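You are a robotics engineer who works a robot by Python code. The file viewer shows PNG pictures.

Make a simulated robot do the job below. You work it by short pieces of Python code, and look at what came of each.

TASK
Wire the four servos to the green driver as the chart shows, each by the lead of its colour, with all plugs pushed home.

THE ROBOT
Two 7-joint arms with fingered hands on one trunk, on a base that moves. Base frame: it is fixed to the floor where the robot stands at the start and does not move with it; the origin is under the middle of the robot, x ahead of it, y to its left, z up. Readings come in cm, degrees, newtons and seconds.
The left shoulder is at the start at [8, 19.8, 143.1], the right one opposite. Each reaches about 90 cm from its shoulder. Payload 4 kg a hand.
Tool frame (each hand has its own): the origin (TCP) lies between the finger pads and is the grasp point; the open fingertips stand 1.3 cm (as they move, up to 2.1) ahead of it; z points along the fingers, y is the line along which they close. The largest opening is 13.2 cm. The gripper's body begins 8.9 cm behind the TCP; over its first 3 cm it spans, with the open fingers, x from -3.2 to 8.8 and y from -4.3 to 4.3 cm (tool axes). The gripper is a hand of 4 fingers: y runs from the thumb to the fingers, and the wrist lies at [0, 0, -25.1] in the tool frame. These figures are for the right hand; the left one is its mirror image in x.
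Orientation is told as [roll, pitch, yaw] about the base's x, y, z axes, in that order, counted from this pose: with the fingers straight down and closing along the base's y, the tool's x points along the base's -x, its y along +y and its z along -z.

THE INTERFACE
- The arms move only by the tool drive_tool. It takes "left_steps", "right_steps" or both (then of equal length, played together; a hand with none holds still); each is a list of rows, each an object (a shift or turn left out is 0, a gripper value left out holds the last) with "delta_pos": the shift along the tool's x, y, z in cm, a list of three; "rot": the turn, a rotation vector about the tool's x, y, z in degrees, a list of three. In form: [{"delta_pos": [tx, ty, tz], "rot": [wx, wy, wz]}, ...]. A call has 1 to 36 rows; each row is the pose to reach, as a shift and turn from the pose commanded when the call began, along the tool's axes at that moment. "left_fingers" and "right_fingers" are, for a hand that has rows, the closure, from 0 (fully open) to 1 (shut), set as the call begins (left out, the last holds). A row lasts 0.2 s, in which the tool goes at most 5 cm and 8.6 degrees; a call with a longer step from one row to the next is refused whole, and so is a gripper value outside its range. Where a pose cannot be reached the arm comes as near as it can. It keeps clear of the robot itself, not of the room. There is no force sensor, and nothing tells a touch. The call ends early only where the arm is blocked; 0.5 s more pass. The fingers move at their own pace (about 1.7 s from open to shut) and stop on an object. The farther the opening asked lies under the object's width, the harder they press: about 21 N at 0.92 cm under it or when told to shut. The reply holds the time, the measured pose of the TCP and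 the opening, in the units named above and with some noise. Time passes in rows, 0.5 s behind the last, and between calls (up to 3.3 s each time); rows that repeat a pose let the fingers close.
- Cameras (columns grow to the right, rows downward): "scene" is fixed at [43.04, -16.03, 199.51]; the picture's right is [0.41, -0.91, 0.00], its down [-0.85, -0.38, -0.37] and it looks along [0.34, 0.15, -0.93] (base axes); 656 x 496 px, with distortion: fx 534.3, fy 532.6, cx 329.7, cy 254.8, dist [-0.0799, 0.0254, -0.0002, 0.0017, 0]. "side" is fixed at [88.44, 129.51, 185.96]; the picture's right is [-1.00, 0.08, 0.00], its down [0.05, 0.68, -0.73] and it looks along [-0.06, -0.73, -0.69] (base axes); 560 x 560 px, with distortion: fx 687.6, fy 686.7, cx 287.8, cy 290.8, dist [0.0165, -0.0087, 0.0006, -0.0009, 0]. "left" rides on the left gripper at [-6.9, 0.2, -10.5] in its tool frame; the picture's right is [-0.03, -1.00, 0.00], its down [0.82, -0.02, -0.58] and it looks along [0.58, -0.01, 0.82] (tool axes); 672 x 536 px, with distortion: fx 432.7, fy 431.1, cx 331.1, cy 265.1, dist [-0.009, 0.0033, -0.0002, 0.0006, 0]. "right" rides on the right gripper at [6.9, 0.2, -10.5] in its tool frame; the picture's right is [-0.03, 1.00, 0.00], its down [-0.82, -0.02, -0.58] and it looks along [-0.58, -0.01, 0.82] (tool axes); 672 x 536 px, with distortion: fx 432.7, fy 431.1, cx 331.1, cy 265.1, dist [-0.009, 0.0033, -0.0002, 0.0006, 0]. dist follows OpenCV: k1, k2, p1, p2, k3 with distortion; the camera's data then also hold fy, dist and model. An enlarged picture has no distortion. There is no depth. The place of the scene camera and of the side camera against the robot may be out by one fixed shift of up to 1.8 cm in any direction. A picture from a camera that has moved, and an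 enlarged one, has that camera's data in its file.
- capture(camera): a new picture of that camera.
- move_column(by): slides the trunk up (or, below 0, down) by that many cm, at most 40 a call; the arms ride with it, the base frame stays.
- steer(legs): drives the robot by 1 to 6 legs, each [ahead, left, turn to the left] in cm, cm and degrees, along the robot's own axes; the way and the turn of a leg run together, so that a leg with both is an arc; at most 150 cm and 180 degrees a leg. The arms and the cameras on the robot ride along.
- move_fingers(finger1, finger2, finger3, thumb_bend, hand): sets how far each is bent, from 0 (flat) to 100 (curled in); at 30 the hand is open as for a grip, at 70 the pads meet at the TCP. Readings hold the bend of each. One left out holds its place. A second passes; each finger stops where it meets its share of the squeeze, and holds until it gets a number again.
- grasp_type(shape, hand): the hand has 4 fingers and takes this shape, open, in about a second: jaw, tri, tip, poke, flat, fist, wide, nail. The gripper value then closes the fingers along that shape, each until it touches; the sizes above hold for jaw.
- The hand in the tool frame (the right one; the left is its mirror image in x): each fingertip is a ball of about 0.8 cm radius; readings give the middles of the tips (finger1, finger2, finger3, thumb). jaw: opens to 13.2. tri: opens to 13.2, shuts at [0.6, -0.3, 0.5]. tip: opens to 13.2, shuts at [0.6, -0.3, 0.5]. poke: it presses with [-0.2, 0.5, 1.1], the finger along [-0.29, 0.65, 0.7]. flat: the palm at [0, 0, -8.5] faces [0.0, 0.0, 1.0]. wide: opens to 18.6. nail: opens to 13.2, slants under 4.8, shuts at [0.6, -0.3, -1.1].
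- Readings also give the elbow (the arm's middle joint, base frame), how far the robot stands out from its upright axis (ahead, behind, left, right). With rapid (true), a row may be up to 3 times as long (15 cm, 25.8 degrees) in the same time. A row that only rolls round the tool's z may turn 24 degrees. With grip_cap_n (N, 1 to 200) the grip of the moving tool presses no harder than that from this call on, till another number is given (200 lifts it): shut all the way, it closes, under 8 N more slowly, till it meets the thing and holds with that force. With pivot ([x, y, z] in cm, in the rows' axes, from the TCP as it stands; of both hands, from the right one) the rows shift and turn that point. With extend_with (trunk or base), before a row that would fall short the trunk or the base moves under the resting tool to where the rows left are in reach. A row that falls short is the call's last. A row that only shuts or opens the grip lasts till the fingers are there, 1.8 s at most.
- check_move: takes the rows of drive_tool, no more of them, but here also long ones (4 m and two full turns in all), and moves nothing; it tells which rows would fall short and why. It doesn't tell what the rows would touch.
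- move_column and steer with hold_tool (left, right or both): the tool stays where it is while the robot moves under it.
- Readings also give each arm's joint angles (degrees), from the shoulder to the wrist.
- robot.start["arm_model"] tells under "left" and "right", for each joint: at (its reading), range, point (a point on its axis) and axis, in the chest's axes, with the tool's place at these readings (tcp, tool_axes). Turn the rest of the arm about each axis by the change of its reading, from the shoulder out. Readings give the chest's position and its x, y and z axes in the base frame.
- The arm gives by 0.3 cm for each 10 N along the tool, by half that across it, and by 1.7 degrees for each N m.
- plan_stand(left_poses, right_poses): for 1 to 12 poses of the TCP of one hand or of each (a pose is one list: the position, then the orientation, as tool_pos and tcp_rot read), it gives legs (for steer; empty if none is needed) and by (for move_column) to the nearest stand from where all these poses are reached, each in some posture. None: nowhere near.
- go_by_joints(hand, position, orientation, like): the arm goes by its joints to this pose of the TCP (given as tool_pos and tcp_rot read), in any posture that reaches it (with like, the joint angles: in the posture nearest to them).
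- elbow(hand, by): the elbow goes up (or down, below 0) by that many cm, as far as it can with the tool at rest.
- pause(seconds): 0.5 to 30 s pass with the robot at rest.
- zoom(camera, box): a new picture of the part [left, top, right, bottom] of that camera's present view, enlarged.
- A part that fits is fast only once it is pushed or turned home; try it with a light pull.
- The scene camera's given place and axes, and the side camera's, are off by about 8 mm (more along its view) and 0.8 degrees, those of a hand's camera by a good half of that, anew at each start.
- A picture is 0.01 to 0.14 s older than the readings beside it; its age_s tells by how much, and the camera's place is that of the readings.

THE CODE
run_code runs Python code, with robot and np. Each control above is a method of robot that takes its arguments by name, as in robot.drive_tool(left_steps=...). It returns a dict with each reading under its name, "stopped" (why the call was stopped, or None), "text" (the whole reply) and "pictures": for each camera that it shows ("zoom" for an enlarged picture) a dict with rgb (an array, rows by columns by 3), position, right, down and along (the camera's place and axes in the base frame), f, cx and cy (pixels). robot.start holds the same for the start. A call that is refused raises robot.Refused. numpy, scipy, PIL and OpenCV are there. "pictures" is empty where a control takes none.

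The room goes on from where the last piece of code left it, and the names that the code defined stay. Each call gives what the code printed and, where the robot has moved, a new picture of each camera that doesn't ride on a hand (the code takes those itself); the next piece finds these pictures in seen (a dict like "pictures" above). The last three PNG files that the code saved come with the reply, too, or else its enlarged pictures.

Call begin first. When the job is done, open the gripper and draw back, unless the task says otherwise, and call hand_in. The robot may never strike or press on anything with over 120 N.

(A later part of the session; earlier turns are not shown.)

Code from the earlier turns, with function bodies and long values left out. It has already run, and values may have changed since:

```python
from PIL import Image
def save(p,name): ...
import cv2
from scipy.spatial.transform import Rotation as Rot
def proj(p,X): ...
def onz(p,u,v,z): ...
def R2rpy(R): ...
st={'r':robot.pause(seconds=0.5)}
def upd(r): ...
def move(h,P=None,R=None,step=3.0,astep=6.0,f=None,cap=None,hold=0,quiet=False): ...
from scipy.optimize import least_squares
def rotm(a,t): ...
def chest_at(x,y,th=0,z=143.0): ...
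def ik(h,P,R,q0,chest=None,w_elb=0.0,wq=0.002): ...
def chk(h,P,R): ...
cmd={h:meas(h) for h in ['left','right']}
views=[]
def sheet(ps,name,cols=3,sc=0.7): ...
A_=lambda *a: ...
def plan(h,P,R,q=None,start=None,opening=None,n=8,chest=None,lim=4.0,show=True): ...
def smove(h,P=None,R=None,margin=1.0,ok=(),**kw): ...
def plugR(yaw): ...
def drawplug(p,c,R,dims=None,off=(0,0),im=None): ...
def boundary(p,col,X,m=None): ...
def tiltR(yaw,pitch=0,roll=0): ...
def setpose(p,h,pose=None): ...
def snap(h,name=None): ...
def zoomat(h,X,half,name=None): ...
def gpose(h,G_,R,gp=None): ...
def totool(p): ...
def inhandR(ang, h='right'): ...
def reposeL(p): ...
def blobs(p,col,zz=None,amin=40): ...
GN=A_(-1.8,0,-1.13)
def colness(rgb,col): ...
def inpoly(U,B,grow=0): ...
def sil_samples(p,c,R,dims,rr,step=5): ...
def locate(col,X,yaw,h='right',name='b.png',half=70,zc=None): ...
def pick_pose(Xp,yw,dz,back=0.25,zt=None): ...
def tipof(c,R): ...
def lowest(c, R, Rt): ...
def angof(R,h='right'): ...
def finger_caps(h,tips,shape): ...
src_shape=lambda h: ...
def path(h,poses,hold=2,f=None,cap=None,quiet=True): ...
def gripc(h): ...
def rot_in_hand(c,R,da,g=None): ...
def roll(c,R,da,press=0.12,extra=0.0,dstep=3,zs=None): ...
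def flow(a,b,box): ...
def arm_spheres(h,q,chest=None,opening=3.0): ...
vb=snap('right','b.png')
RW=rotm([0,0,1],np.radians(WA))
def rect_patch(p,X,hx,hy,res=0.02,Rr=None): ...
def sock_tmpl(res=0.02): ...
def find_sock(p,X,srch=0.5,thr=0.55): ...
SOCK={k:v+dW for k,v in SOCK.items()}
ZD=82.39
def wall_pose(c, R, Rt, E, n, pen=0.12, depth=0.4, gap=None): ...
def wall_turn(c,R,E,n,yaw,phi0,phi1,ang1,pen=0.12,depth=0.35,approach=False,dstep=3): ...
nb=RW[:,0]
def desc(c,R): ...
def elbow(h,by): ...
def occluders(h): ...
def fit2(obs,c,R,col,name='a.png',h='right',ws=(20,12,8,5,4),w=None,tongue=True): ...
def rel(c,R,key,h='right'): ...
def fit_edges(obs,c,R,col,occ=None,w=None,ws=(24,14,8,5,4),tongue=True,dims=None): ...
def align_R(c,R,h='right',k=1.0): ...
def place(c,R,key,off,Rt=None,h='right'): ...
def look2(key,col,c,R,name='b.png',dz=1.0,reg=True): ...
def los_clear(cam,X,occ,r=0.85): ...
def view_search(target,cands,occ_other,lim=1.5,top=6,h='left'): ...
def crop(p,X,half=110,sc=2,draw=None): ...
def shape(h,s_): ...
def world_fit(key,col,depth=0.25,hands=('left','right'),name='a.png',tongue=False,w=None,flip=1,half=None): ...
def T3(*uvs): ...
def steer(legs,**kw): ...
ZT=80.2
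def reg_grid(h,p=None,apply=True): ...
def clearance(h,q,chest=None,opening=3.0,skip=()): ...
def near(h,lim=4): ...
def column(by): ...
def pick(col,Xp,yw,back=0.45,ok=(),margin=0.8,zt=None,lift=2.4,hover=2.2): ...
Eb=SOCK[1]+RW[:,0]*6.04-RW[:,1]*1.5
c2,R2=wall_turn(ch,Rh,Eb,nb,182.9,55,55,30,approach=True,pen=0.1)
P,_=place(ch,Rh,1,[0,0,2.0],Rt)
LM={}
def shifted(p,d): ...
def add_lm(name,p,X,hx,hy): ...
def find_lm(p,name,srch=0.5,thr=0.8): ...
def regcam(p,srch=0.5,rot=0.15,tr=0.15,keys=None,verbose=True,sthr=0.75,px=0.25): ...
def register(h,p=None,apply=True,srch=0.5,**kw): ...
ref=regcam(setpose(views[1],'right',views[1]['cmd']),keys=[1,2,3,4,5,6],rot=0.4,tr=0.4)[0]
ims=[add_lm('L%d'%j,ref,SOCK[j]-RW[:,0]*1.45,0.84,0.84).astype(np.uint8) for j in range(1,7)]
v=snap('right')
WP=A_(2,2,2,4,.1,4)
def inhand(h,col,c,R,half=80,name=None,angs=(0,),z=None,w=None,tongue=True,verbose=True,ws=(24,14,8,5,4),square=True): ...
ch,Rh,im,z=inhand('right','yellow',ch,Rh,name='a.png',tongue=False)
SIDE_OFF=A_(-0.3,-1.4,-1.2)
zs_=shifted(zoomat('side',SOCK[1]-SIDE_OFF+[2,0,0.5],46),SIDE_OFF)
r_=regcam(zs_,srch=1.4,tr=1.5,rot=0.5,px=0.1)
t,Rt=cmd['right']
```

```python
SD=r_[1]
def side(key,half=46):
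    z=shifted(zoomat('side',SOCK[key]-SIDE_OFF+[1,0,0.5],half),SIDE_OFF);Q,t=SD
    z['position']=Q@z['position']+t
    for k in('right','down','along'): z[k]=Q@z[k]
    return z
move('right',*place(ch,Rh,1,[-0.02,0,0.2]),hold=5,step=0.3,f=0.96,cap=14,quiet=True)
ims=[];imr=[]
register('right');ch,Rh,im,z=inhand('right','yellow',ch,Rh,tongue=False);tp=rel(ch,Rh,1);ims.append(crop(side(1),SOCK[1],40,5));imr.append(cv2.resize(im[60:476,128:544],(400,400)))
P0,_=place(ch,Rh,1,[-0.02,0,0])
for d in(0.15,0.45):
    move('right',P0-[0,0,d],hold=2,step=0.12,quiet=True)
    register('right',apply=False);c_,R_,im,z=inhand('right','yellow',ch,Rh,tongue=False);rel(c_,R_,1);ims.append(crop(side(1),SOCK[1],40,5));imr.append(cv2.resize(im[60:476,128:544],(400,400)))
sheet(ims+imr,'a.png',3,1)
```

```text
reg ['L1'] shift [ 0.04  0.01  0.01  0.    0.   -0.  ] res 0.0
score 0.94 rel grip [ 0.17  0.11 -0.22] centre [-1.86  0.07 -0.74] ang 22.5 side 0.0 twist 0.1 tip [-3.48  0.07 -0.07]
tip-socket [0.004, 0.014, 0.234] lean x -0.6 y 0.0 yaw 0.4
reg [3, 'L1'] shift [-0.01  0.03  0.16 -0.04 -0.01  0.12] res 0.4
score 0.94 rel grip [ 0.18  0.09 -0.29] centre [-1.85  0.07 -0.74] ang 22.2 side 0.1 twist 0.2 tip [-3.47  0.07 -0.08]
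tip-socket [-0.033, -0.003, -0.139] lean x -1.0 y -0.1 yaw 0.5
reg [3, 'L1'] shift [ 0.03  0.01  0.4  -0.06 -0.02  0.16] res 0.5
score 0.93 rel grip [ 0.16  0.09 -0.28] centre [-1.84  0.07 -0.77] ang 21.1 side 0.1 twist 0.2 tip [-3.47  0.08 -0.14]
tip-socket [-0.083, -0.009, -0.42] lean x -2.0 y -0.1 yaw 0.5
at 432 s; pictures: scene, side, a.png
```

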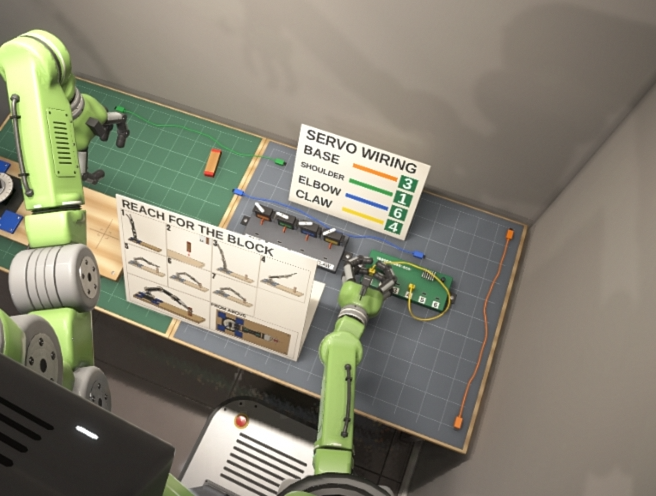

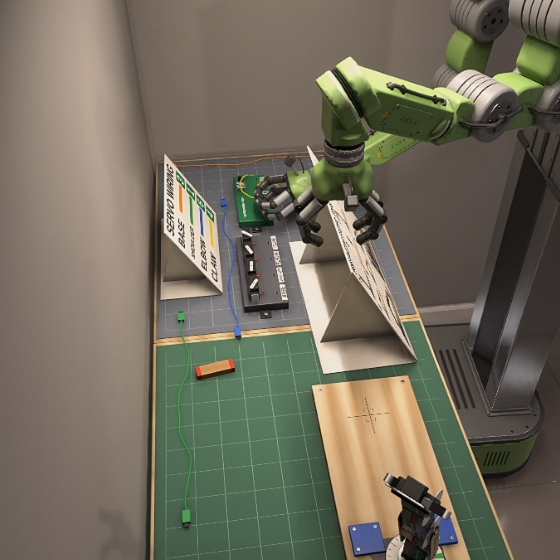

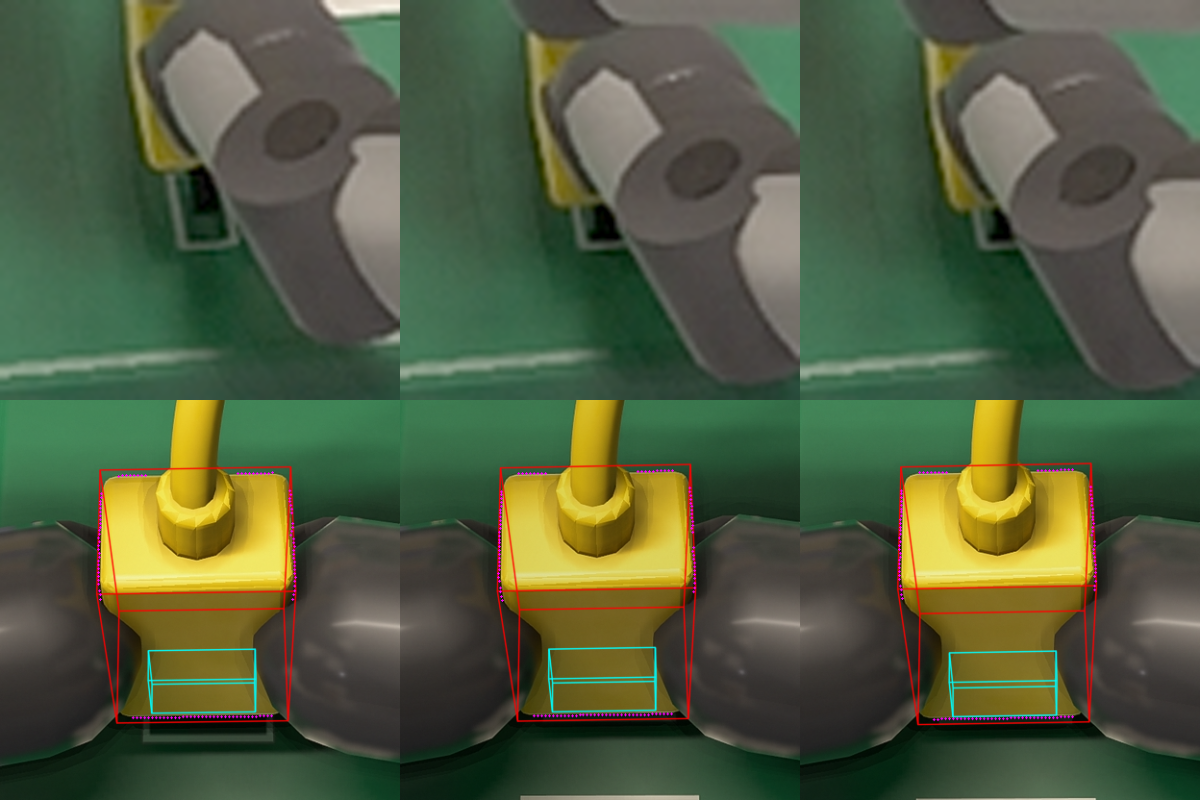

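```python
move('right',cmd['right'][0]+[0,0,0.22],hold=1,quiet=True)
move('right',f=0.74,hold=6,cap=20,quiet=True)
a=crop(side(1),SOCK[1],40,5);v=snap('right','c.png')
t,Rt=cmd['right'];move('right',t-Rt[:,2]*3+[0,0,1],step=1,hold=1)
b=side(1);sheet([a,crop(b,SOCK[1]+[0,0,.5],40,5)],'a.png',2,1);v=snap('right','b.png')
```

```text
right [82.32 -9.4  87.7 ] [-0.1, 66.7, -176.8] err [-0.38 -0.1   0.19] 0.21 open 3.32 q [-21.1, -17.0, 10.0, 80.1, 108.7, 20.5, -22.8]
at 436 s; pictures: scene, side, c.png, a.png, b.png
```

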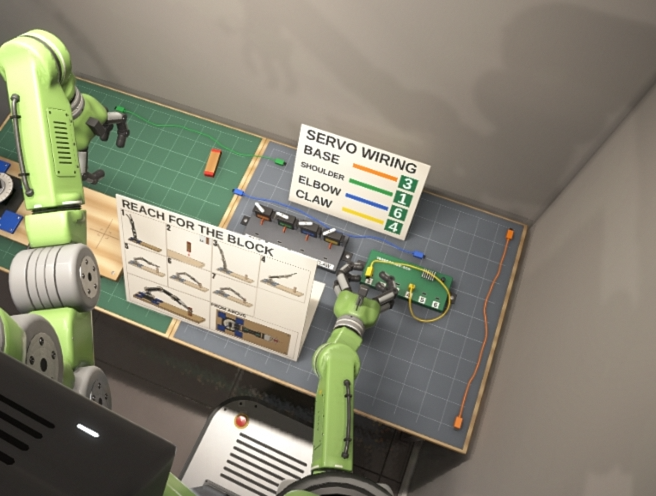

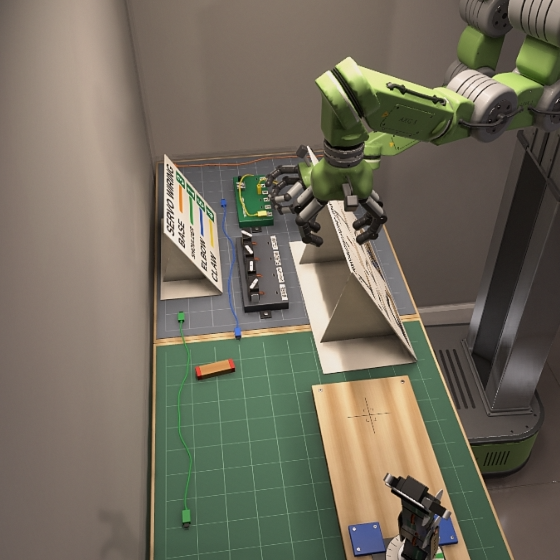

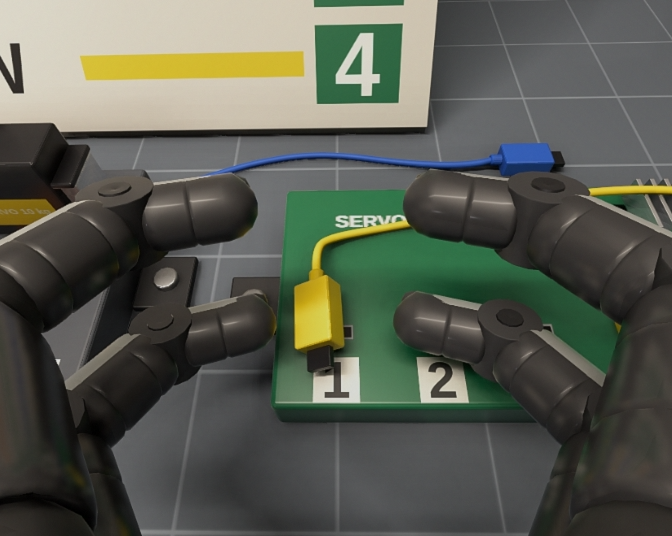

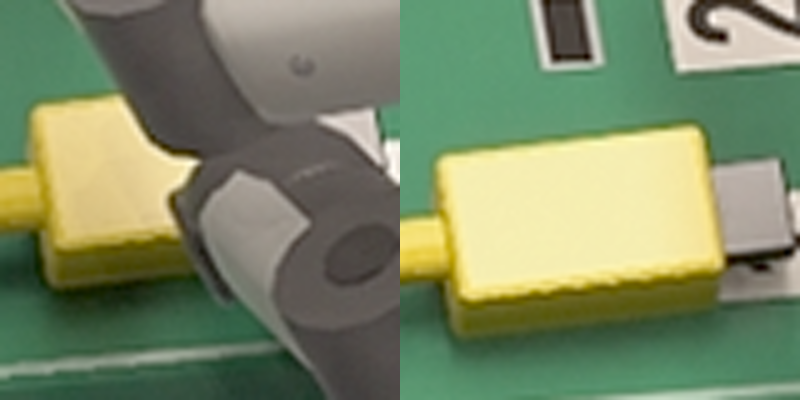

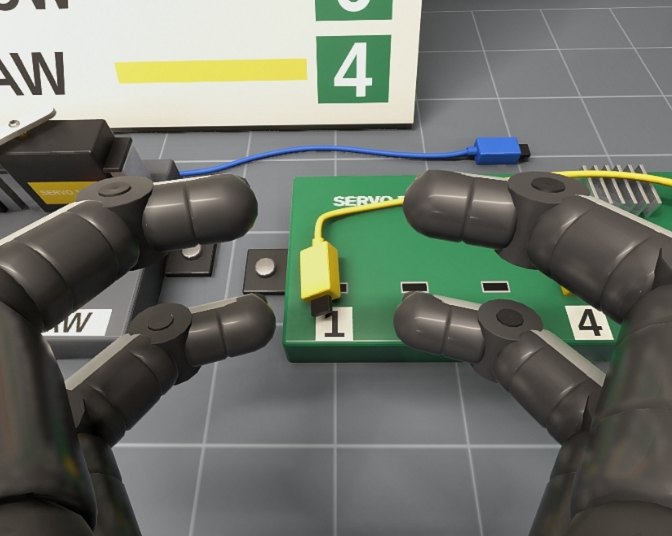

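```python
smove('right',cmd['right'][0]+[0,0,5],step=2)
Rt=tiltR(182.9,6);smove('right',gpose('right',[84.5,-9,88],Rt,GN),Rt,hold=3,f=0.7)
v=snap('right','c.png');register('right',v)
X=max(blobs(v,'yellow',ZD+.47),key=lambda b:-np.linalg.norm(b[0][:2]-[84.2,-8.6]))[0];print(X)
Xp,yw=locate('yellow',X,182,zc=ZD+.47)
```

```text
right [82.36 -9.37 92.62] [-0.1, 66.7, -176.7] err [-0.34 -0.07  0.11] 0.28 open 3.32 q [-21.3, -25.7, 22.4, 84.3, 125.4, 25.7, -43.3]
right [86.01 -8.85 87.11] [0.1, 6.0, -176.9] err [-0.4   0.05  0.05] 0.21 open 3.78 q [-12.8, 11.7, 35.8, 39.1, 149.8, 96.5, -109.4]
   near {'servos': (2.5, 'finger')}
reg [2, 'L2', 'L3'] shift [-0.03  0.05  0.02  0.01  0.01  0.04] res 0.6
[84.45 -8.79 82.86]
flat fit [ 84.18  -8.74 192.79] med 8.45
at 440 s; pictures: scene, side, c.png, b.png
```

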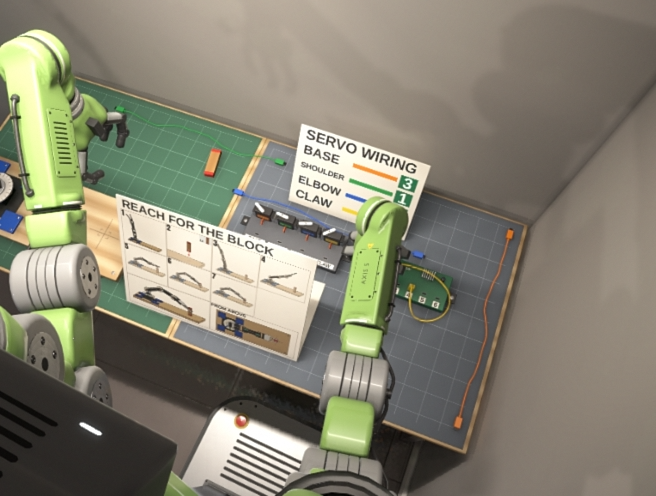

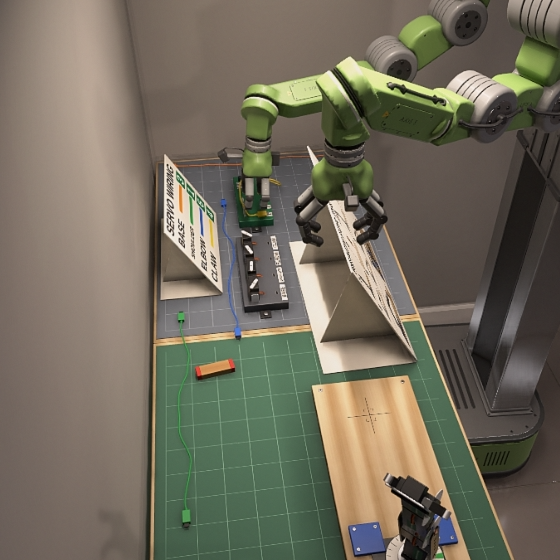

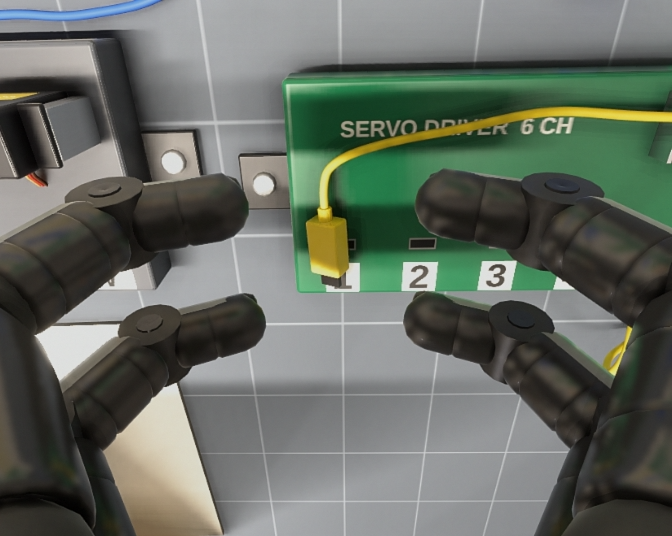

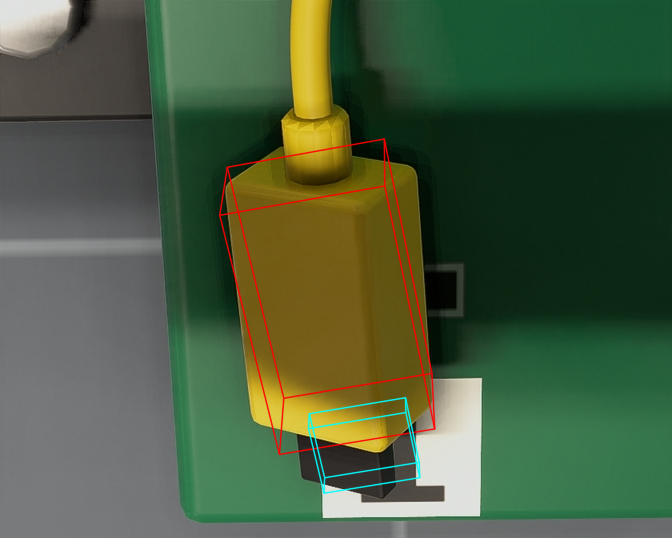

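```python
def locate(col,X,yaw,h='right',name='b.png',half=70,zc=None,rolls=(0,),dy=(-15,0,15)):
    z0=(ZT if zc is None else zc-0.47);z=zoomat(h,X,half);occ=occluders(h);best=None
    try: B,cen=boundary(z,col,np.r_[X[:2],z0+.5]);X=onz(z,*cen,z0+.5)
    except Exception as e: print('no blob',e)
    for ro in rolls:
        hz=0.47*abs(np.cos(np.radians(ro)))+0.65*abs(np.sin(np.radians(ro)))-0.04*abs(np.sin(np.radians(2*ro)))
        Xc=onz(z,*proj(z,X),z0+hz)
        for d in dy:
            r_=fit_edges([z],Xc,plugR(yaw+d)@rotm([1,0,0],np.radians(ro)),col,occ,w=(1,1,60,.3,3,.05),ws=(36,24,14,8,5,4))
            if best is None or r_[2]>best[2]: best=r_
    c,R,sc,data=best;yw=np.degrees(np.arctan2(R[1,0],R[0,0]));yw=yaw+(yw-yaw+180)%360-180
    print('locate score %.2f'%sc,c,'yaw %.1f roll %.1f pitch %.1f'%(yw,np.degrees(np.arctan2(R[2,1],R[2,2])),np.degrees(np.arcsin(R[2,0]))))
    im=drawplug(z,c,R)
    for d in data:
        for b in d[3]: cv2.circle(im,tuple(b.round().astype(int).tolist()),1,(255,0,255),-1)
    if name: Image.fromarray(im).save(name)
    return c,yw
Xp,yw=locate('yellow',X,185,zc=ZD+.47,rolls=(-35,-20,20,35),dy=(0,))
def pick_pose(Xp,yw,dz,back=0.25,zt=None,pit=0):
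    R=tiltR(yw,pit);G_=np.r_[Xp[:2],(ZT if zt is None else zt)+0.62+0.5*np.sin(np.radians(abs(pit)))+dz]-back*plugR(yw)[:,0];return gpose('right',G_,R,GN),R
plan('right',*pick_pose(Xp,yw,0,0.4,ZD,4),opening=2.4)
```

```text
locate score 0.95 [84.31 -8.75 83.11] yaw 186.1 roll 31.2 pitch 0.4
plan right ikerr 0.00 [ -13.   24.   22.   30.  155.   85. -108.] {'servos': (1.1, 'finger', np.float64(1.0)), 'plate': (2.1, 'finger', np.float64(1.0)), 'driver': (-0.2, 'finger', np.float64(1.0)), 'table': (2.0, 'finger', np.float64(1.0))}
at 440 s; pictures: b.png
```

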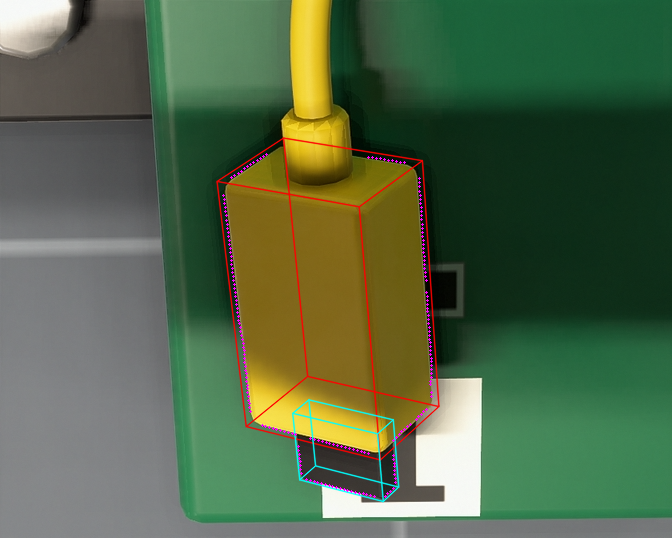

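```python
smove('right',*pick_pose(Xp,yw,2.0,0.4,ZD,4),f=0.8,hold=4,ok=('driver',),margin=0.8,step=2)
move('right',*pick_pose(Xp,yw,0.03,0.4,ZD,4),step=0.5,hold=2)
move('right',f=0.96,cap=5,hold=12,quiet=True);print(st['r']['right_fingertips'])
ch,Rh,im,z=inhand('right','yellow',GN+[-.4,0,0.2],inhandR(184),name='a.png',angs=(-6,0,6));save(z,'b.png');v=snap('right','c.png')
```

```text
right [86.36 -8.57 84.05] [-0.1, 3.9, -173.6] err [-0.21 -0.06  0.01] 0.29 open 2.55 q [-12.7, 18.6, 28.2, 33.2, 152.9, 90.6, -110.5]
   near {'servos': (1.6, 'finger'), 'driver': (1.9, 'finger')}
right [86.27 -8.49 82.13] [0.0, 3.9, -173.6] err [-0.3   0.02  0.06] 0.27 open 2.58 q [-12.7, 22.1, 23.4, 30.7, 154.7, 85.8, -108.6]
[[1.73, 0.55, -1.33], [-1.81, 0.96, -1.34], [-1.84, -1.87, -1.1], [1.84, -1.05, -1.28]]
score 0.19 rel grip [ 0.63  0.46 -0.83] centre [-2.62  0.   -0.53] ang -11.7 side -0.2 twist 0.0 tip [-4.33 -0.   -0.89]
at 451 s; pictures: scene, side, a.png, b.png, c.png
```

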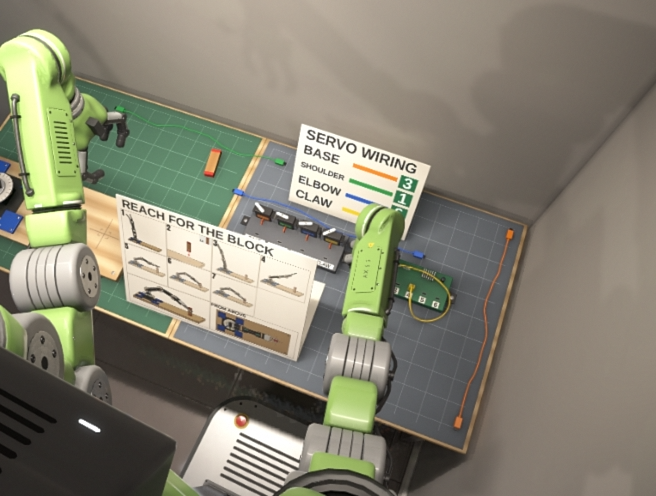

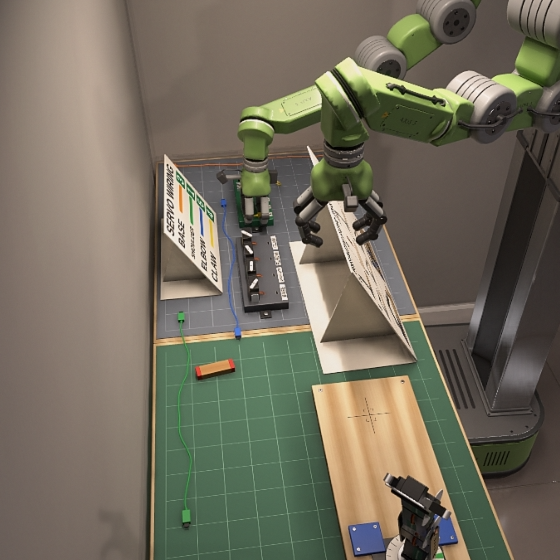

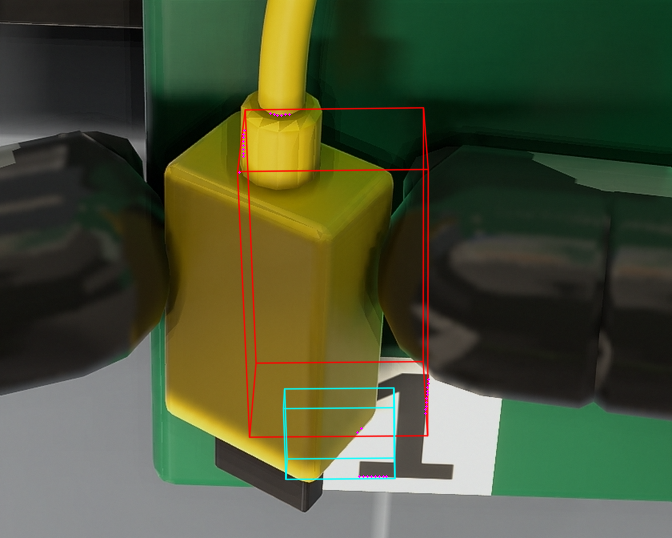

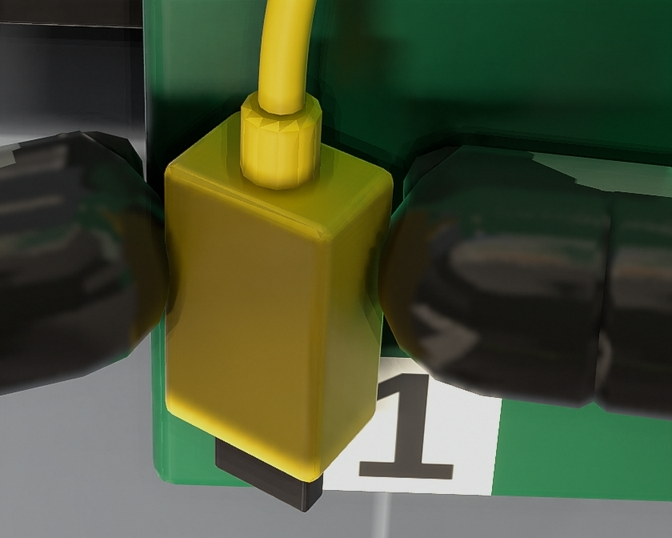

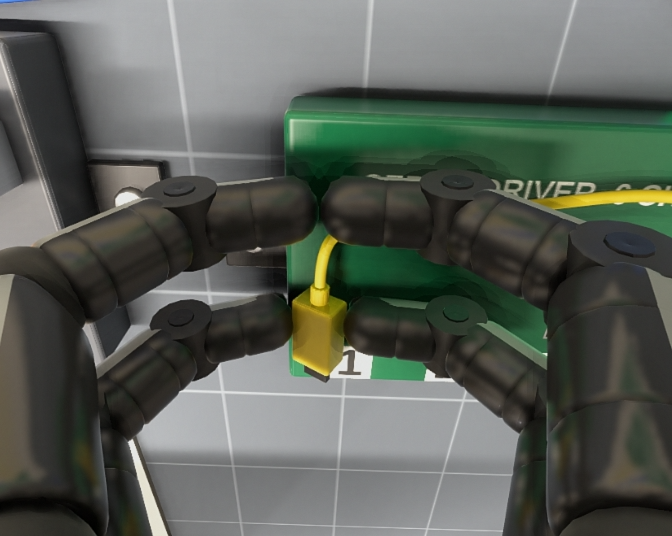

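```python
move('right',cmd['right'][0]+[0,0,4],step=1,quiet=True)
smove('right',gpose('right',[86,-14,95],tiltR(150),GN),tiltR(150))
smove('right',gpose('right',[85,-26,95],tiltR(60),GN),tiltR(60))
smove('right',gpose('right',[72,-30,90],tiltR(-40),GN),tiltR(-40))
smove('right',gpose('right',[67,-31,84],tiltR(-70),GN),tiltR(-70),hold=2)
v=snap('right','c.png');reg_grid('right',v);z=zoomat('right',cmd['right'][0]+cmd['right'][1]@GN,80,'b.png')
```

```text
right [ 87.36 -15.06  93.81] [-0.2, 0.0, 150.1] err [-0.2  -0.16 -0.06] 0.22 open 0.65 q [-5.2, 15.5, 41.2, 37.6, 142.0, 115.3, -93.1]
right [ 83.93 -27.63  93.82] [0.0, -0.4, 60.1] err [-0.17 -0.07 -0.05] 0.41 open 0.62 q [9.6, 9.2, 38.4, 52.0, 137.5, 123.4, -22.6]
right [ 70.47 -29.    88.85] [-0.1, -0.1, -39.8] err [-0.15 -0.16 -0.02] 0.24 open 0.62 q [15.0, -13.3, 31.7, 82.8, 135.3, 126.2, 70.2]
right [ 66.07 -29.55  82.91] [0.2, 0.2, -70.0] err [-0.31 -0.24  0.04] 0.28 open 0.62 q [18.1, -15.7, 21.8, 86.3, 143.4, 112.7, 104.9]
grid [-0.03 -0.13  0.02] 4
at 463 s; pictures: scene, side, c.png, b.png
```

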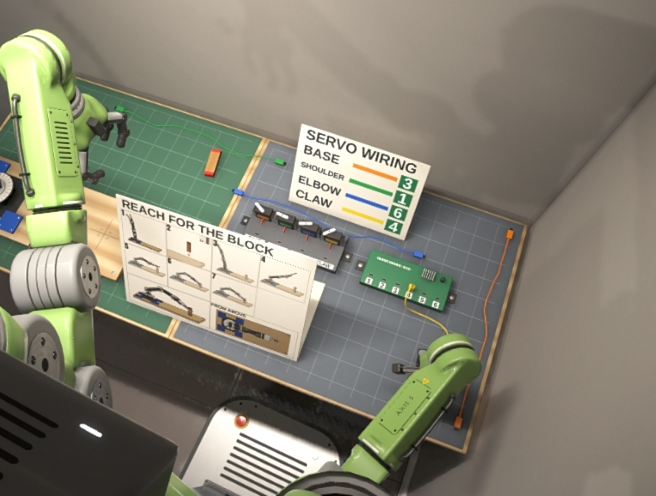

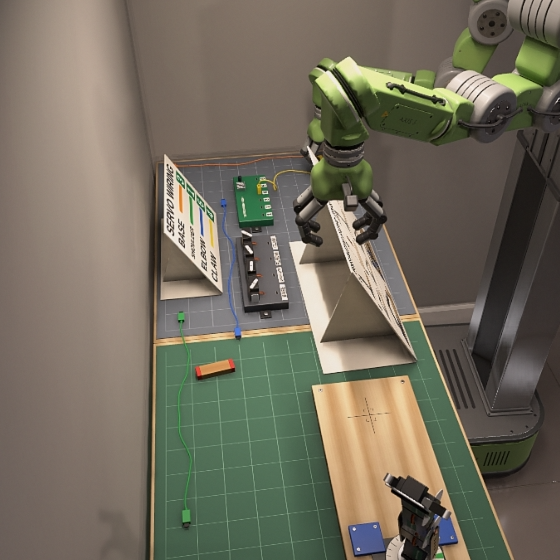

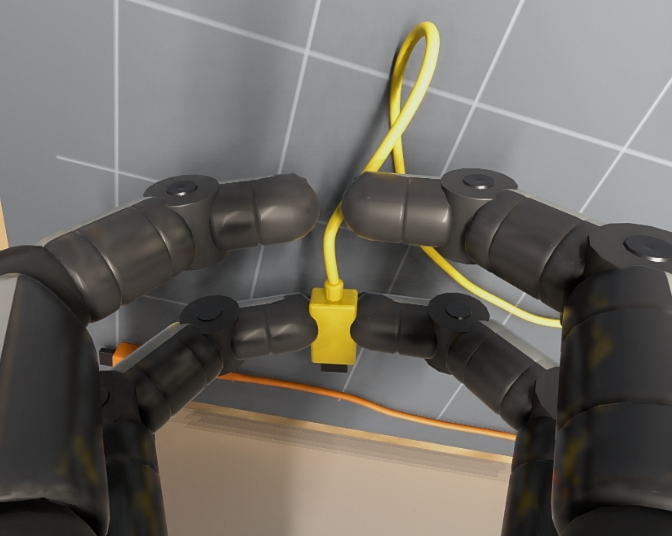

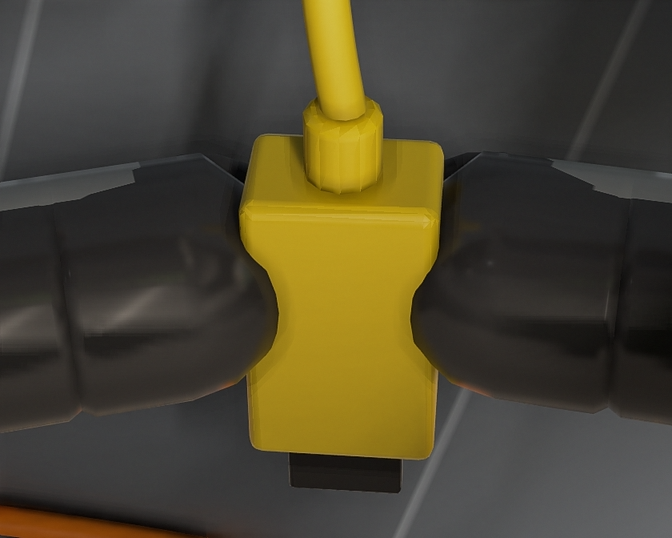

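```python
ch,Rh,im,z=inhand('right','yellow',GN+[-.4,0,0.2],inhandR(184),name='a.png',angs=(-6,0,6),w=(2,2,2,.1,.1,.5));print(st['r']['right_fingertips'])
```

```text
score 0.94 rel grip [ 0.34  0.11 -0.04] centre [-2.16  0.04 -1.06] ang -2.2 side -0.5 twist -5.2 tip [-3.91  0.02 -1.12]
[[1.78, 0.98, -1.08], [-1.84, 1.03, -1.08], [-1.8, -1.17, -1.07], [1.79, -1.11, -1.08]]
at 463 s; pictures: a.png
```

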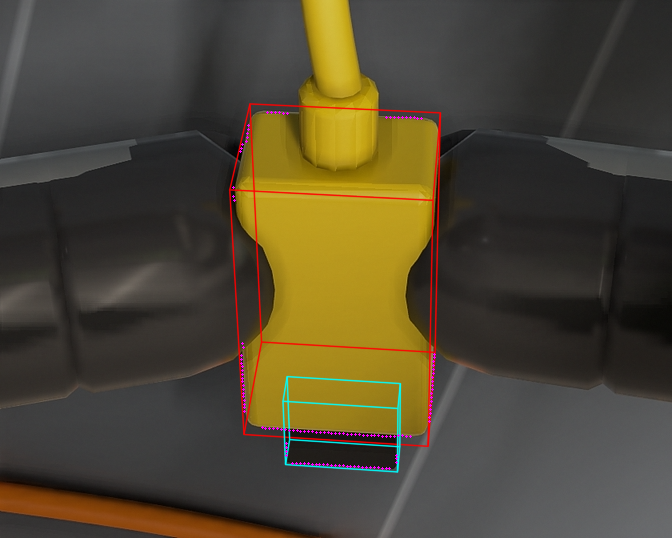

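```python
WP=A_(2,2,2,.3,.1,2)
def inhand(h,col,c,R,half=80,name=None,angs=(0,),z=None,w=None,tongue=True,verbose=True,ws=(24,14,8,5,4)):
    t,Rt=cmd[h]
    if z is None: z=zoomat(h,t+Rt@c,half)
    zt=totool(z);tips=[np.array(t) for t in st['r'][h+'_fingertips']];occ=finger_caps(h,tips,None)
    sx=1 if h=='right' else -1;g=np.mean([t for t in tips if t[0]*sx<0],0);best=None
    for a in angs:
        Q=rotm([0,1,0],-sx*np.radians(a));r_=fit_edges([zt],g+Q@(c-g),Q@R,col,occ,w=WP if w is None else w,tongue=tongue,ws=ws)
        if best is None or r_[2]>best[2]: best=r_
    c,R,sc,data=best
    if verbose: print('score %.2f'%sc,'rel grip',R.T@(c-g),end=' ');desc(c,R)
    im=drawplug(zt,c,R)
    for d in data:
        for b in d[3]: cv2.circle(im,tuple(b.round().astype(int).tolist()),1,(255,0,255),-1)
    if name: Image.fromarray(im).save(name)
    return c,R,im,z
smove('right',gpose('right',[73,-28,93],tiltR(0),GN),tiltR(0))
smove('right',gpose('right',[82,-22,96],tiltR(100,10),GN),tiltR(100,10))
smove('right',gpose('right',[85,-12,93],tiltR(182.9,35),GN),tiltR(182.9,35))
Rt=tiltR(182.9,55);smove('right',gpose('right',[87,-11,89],Rt,GN),Rt,hold=3)
r=upd(robot.move_fingers(finger1=50,thumb_bend=50,hand='right'));print(r['right_fingertips'])
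v=snap('right');register('right',v)
ch,Rh,im,z=inhand('right','yellow',ch,Rh,name='b.png')
c2,R2=wall_turn(ch,inhandR(180-angof(Rh)),Eb,nb,182.9,55,52,38,approach=True,pen=0.12)
ch,Rh,im,z=inhand('right','yellow',c2,R2,angs=(-8,-4,0,4,8),name='a.png',tongue=False);v=snap('right','c.png');print(st['r']['right_fingertips'])
```

```text
right [ 71.06 -28.09  91.83] [-0.2, 0.1, 0.4] err [-0.14 -0.09 -0.04] 0.46 open 0.58 q [13.2, -16.1, 39.8, 81.1, 131.4, 132.2, 27.9]
right [ 82.08 -23.97  95.31] [0.1, 10.1, 100.2] err [-0.26 -0.03  0.11] 0.23 open 0.58 q [-0.1, -0.9, 48.0, 54.1, 127.2, 123.3, -54.7]
right [ 86.96 -11.9   93.2 ] [0.1, 35.0, -176.9] err [-0.16 -0.01  0.09] 0.16 open 0.58 q [-11.2, -15.7, 42.4, 70.3, 154.2, 73.4, -101.3]
right [ 88.71 -10.9   89.89] [-0.2, 55.0, -177.1] err [-0.25  0.    0.06] 0.2 open 0.58 q [-13.6, -15.0, 28.1, 70.0, 153.7, 34.3, -77.2]
[[1.77, 1.67, -0.53], [-1.8, 1.09, -1.04], [-1.83, -1.18, -1.01], [1.75, -2.61, -0.3]]
reg [3, 'L1', 'L2', 'L3'] shift [ 0.05  0.02 -0.03  0.   -0.    0.11] res 0.7
score 0.96 rel grip [ 0.35  0.12 -0.13] centre [-2.17  0.08 -0.92] ang -3.0 side -0.5 twist -4.1 tip [-3.92  0.06 -1.02]
right [ 91.62 -10.15  85.07] err [-0.31  0.16  0.2 ]
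score 0.91 rel grip [ 0.11  0.11 -0.14] centre [-1.78  0.08 -0.81] ang 45.3 side -0.0 twist -0.2 tip [-3.01  0.08  0.44]
[[1.77, 1.67, -0.53], [-1.8, 1.09, -1.04], [-1.79, -1.15, -0.93], [1.75, -2.61, -0.3]]
at 481 s; pictures: scene, side, b.png, a.png, c.png
```

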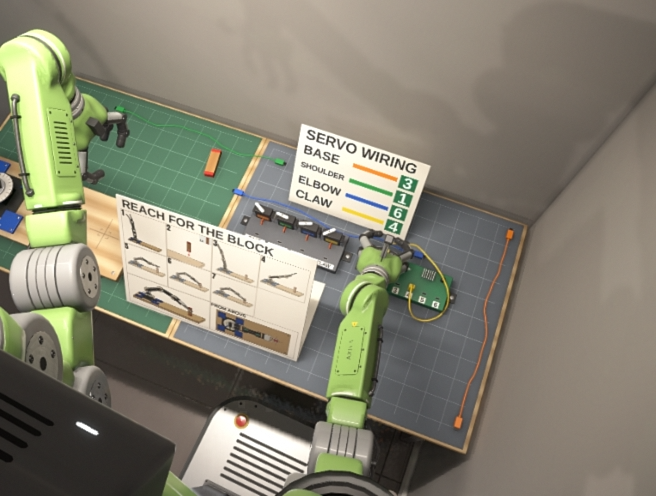

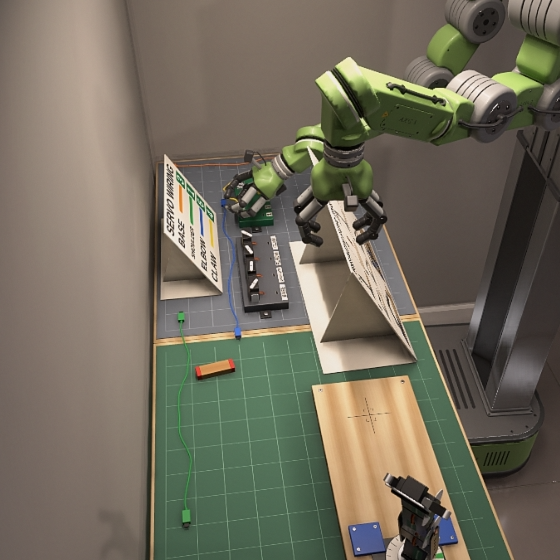

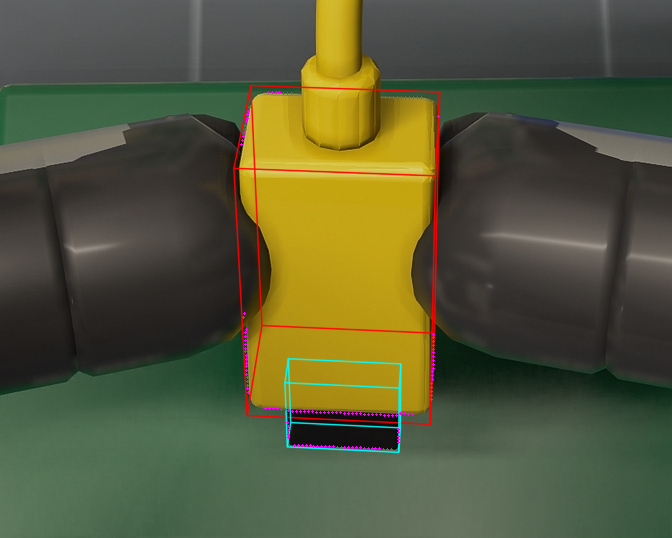

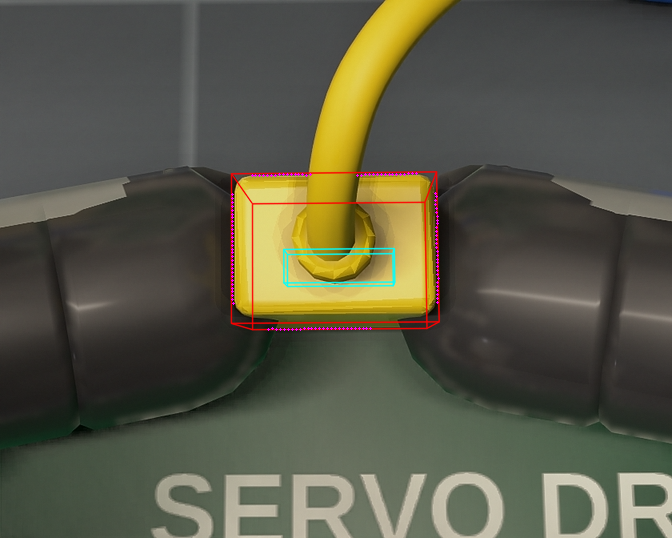

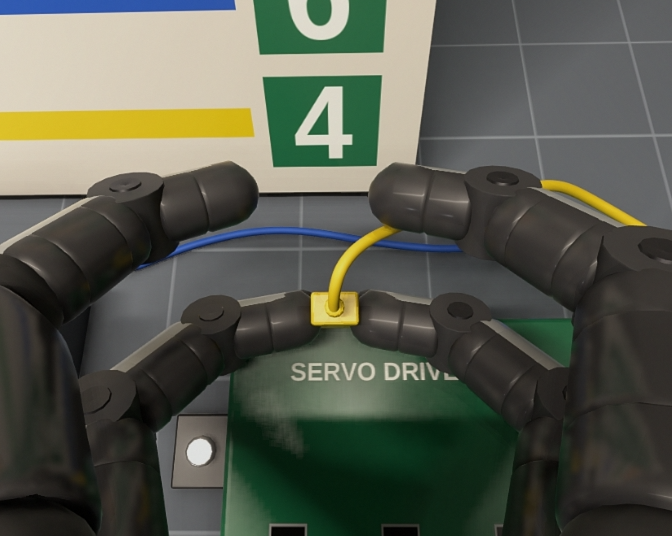

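```python
Rh=inhandR(180-43);ch=A_(-1.78,0.08,-0.8)
c2,R2=wall_turn(ch,Rh,Eb,nb,182.9,52,22,76,pen=0.12)
move('right',cmd['right'][0]+[0.5,0,0],quiet=True);move('right',cmd['right'][0]+[0,0,3],step=1.5,quiet=True,hold=1)
ch,Rh,im,z=inhand('right','yellow',c2,R2,angs=(-4,0,4,8,12),name='a.png',tongue=False);v=snap('right','c.png');print(st['r']['right_fingertips'])
for bx,by in[(28,0),(33,5),(35,10)]:
    for key in['CLAW','BASE']:
        Rt=tiltR(2.9,20);ch_=chest_at(bx+.2,by);q,e=ik('right',gpose('right',SOCK[key]+[0.3,0,1.3],Rt,GN),Rt,[-10,20,25,30,140,120,50],ch_,w_elb=0.003)
        print(bx,by,key,q.round(0),'%.2f'%e,{k:(round(v[0],1),v[1]) for k,v in clearance('right',q,ch_,1).items() if v[0]<6})
```

```text
right [ 91.5  -10.26  83.69] err [-0.27  0.06  0.12]
score 0.94 rel grip [ 0.09  0.12 -0.26] centre [-1.55  0.1  -0.87] ang 84.2 side 0.1 twist -0.3 tip [-1.72  0.1   0.87]
[[1.83, 2.64, -0.37], [-1.8, 1.09, -1.04], [-1.79, -1.15, -0.93], [1.76, -2.63, -0.52]]
28 0 CLAW [-22.  58. -12.  19. 159.  93.  80.] 2.66 {'card': (3.1, 'fore'), 'servos': (3.1, 'finger'), 'plate': (1.5, 'finger'), 'driver': (4.9, 'finger'), 'table': (3.7, 'finger')}
28 0 BASE [-38.  58. -12.  23. 163.  85.  99.] 7.18 {'card': (1.6, 'cam'), 'plate': (3.6, 'finger'), 'table': (5.7, 'finger')}
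33 5 CLAW [-19.  36.  13.  20. 151. 107.  71.] 0.00 {'card': (2.0, 'fore'), 'servos': (1.1, 'finger'), 'plate': (0.5, 'finger'), 'driver': (4.9, 'finger'), 'table': (2.7, 'finger')}
33 5 BASE [-36.  57. -12.  21. 163.  91.  93.] 3.13 {'card': (3.4, 'fore'), 'servos': (3.3, 'finger'), 'plate': (1.8, 'finger'), 'table': (4.0, 'finger')}
35 10 CLAW [-14.  19.  29.  25. 146. 115.  63.] 0.00 {'card': (0.3, 'fore'), 'servos': (1.1, 'finger'), 'plate': (0.5, 'finger'), 'driver': (4.9, 'finger'), 'table': (2.7, 'finger')}
35 10 BASE [-32.  56. -12.  19. 161.  95.  88.] 0.69 {'card': (4.0, 'fore'), 'servos': (1.6, 'finger'), 'plate': (0.8, 'finger'), 'table': (2.9, 'finger')}
at 486 s; pictures: scene, side, a.png, c.png
```

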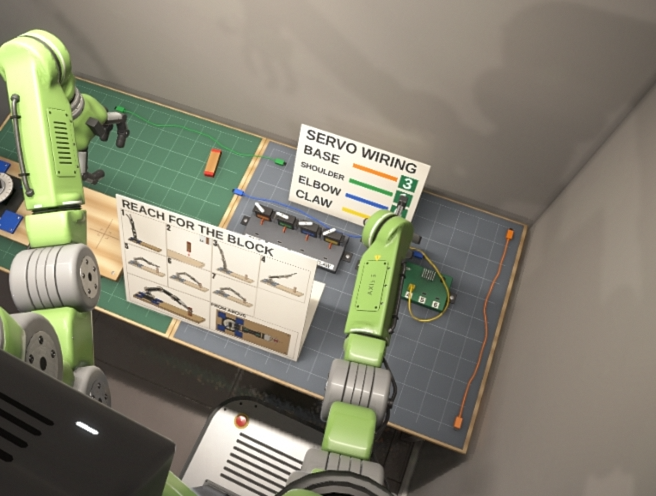

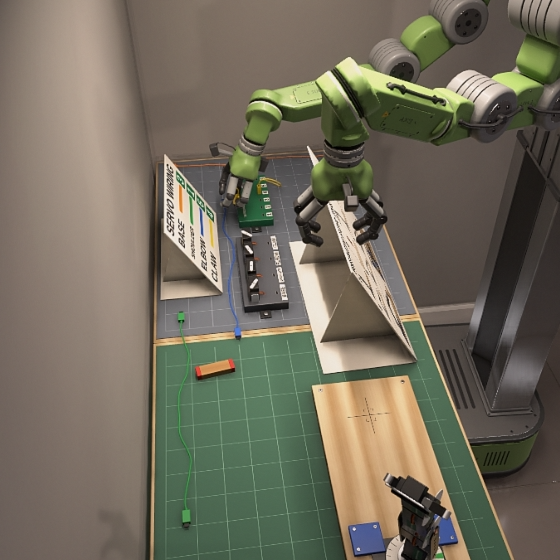

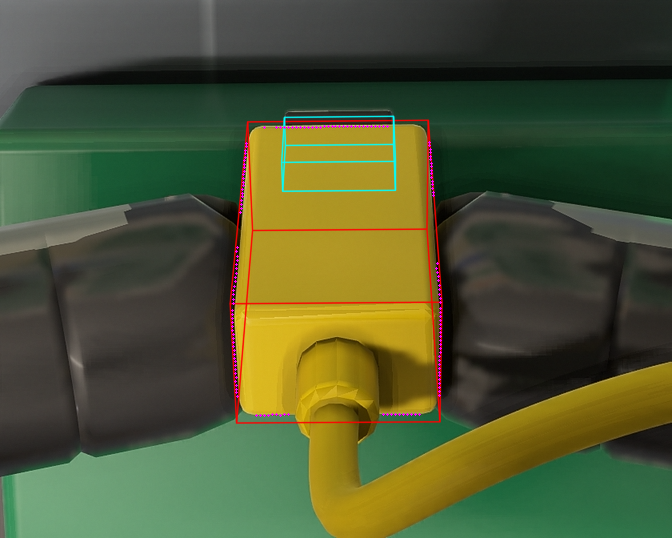

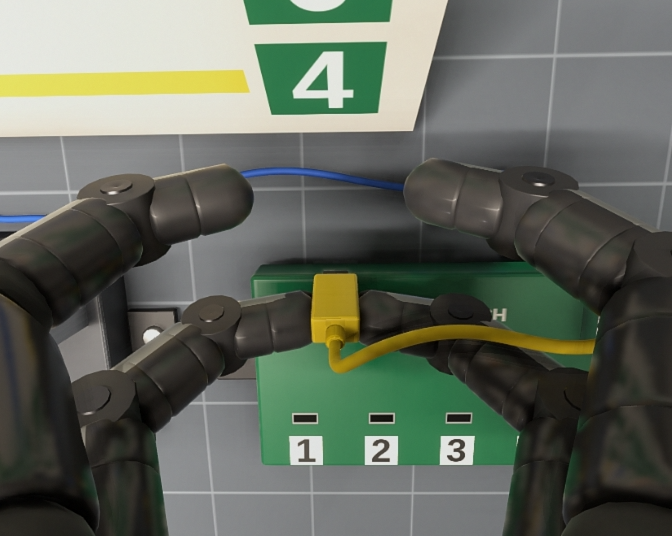

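```python
smove('right',gpose('right',[87,-15,94],tiltR(150,8),GN),tiltR(150,8))
smove('right',gpose('right',[84,-16,95],tiltR(70,6),GN),tiltR(70,6))
smove('right',gpose('right',[84,-12,94],tiltR(2.9,6),GN),tiltR(2.9,6),hold=2)
elbow('right',10)
v=snap('right','c.png');register('right',v)
ch,Rh,im,z=inhand('right','yellow',ch,Rh,name='a.png')
Rt=align_R(ch,Rh);print(R2rpy(Rt))
P1,_=place(ch,Rh,'CLAW',[0.5,0,8],Rt);q,_,_=plan('right',P1,Rt,lim=6)
P2,_=place(ch,Rh,'CLAW',[0,0,-0.8],Rt);plan('right',P2,Rt,q=q,start=(P1,Rt),lim=6)
```

```text
right [ 88.45 -15.99  93.15] [-0.1, 8.1, 150.3] err [-0.23 -0.02  0.02] 0.34 open 3.82 q [-6.4, 10.9, 42.2, 41.1, 141.7, 106.0, -87.5]
right [ 83.04 -17.74  94.13] [-0.2, 6.1, 69.8] err [-0.31  0.05  0.07] 0.29 open 3.82 q [-5.3, 7.3, 41.4, 49.9, 130.0, 125.8, -19.9]
right [ 81.82 -12.02  93.11] [-0.2, 6.1, 2.9] err [-0.27  0.08  0.05] 0.22 open 3.82 q [-9.3, 14.2, 29.1, 55.3, 132.1, 132.1, 48.1]
elbow [55.16, -16.3, 126.26] [-9.3, 7.3, 69.7, 4.5, 147.1, 105.8, 62.7] [-0.26  0.04  0.06] chest axes: [[1.0, -0.0003, -0.0024], [0.0003, 1.0, -0.0008], [0.0024, 0.0008, 1.0]]
reg [1, 2, 3, 'L1', 'L2', 'L3', 'L5', 'L6', 'txt2'] shift [-0.07 -0.    0.01 -0.06 -0.    0.19] res 0.6
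score 0.99 rel grip [ 0.13  0.13 -0.21] centre [-1.6   0.1  -0.83] ang 83.7 side -0.1 twist 0.0 tip [-1.79  0.1   0.91]
[0.1  6.33 2.87]
plan right ikerr 0.00 [-24.  26.  46.   6. 151. 101.  79.] {'card': (1.7, 'cam', np.float64(0.75)), 'servos': (5.5, 'finger', np.float64(1.0))}
plan right ikerr 0.00 [-24.  42.  13.  10. 158.  84.  86.] {'card': (1.4, 'fore', np.float64(1.0)), 'servos': (2.1, 'finger', np.float64(1.0)), 'plate': (0.4, 'finger', np.float64(1.0)), 'driver': (3.6, 'finger', np.float64(1.0)), 'table': (2.6, 'finger', np.float64(1.0))}
at 495 s; pictures: scene, side, c.png, a.png
```

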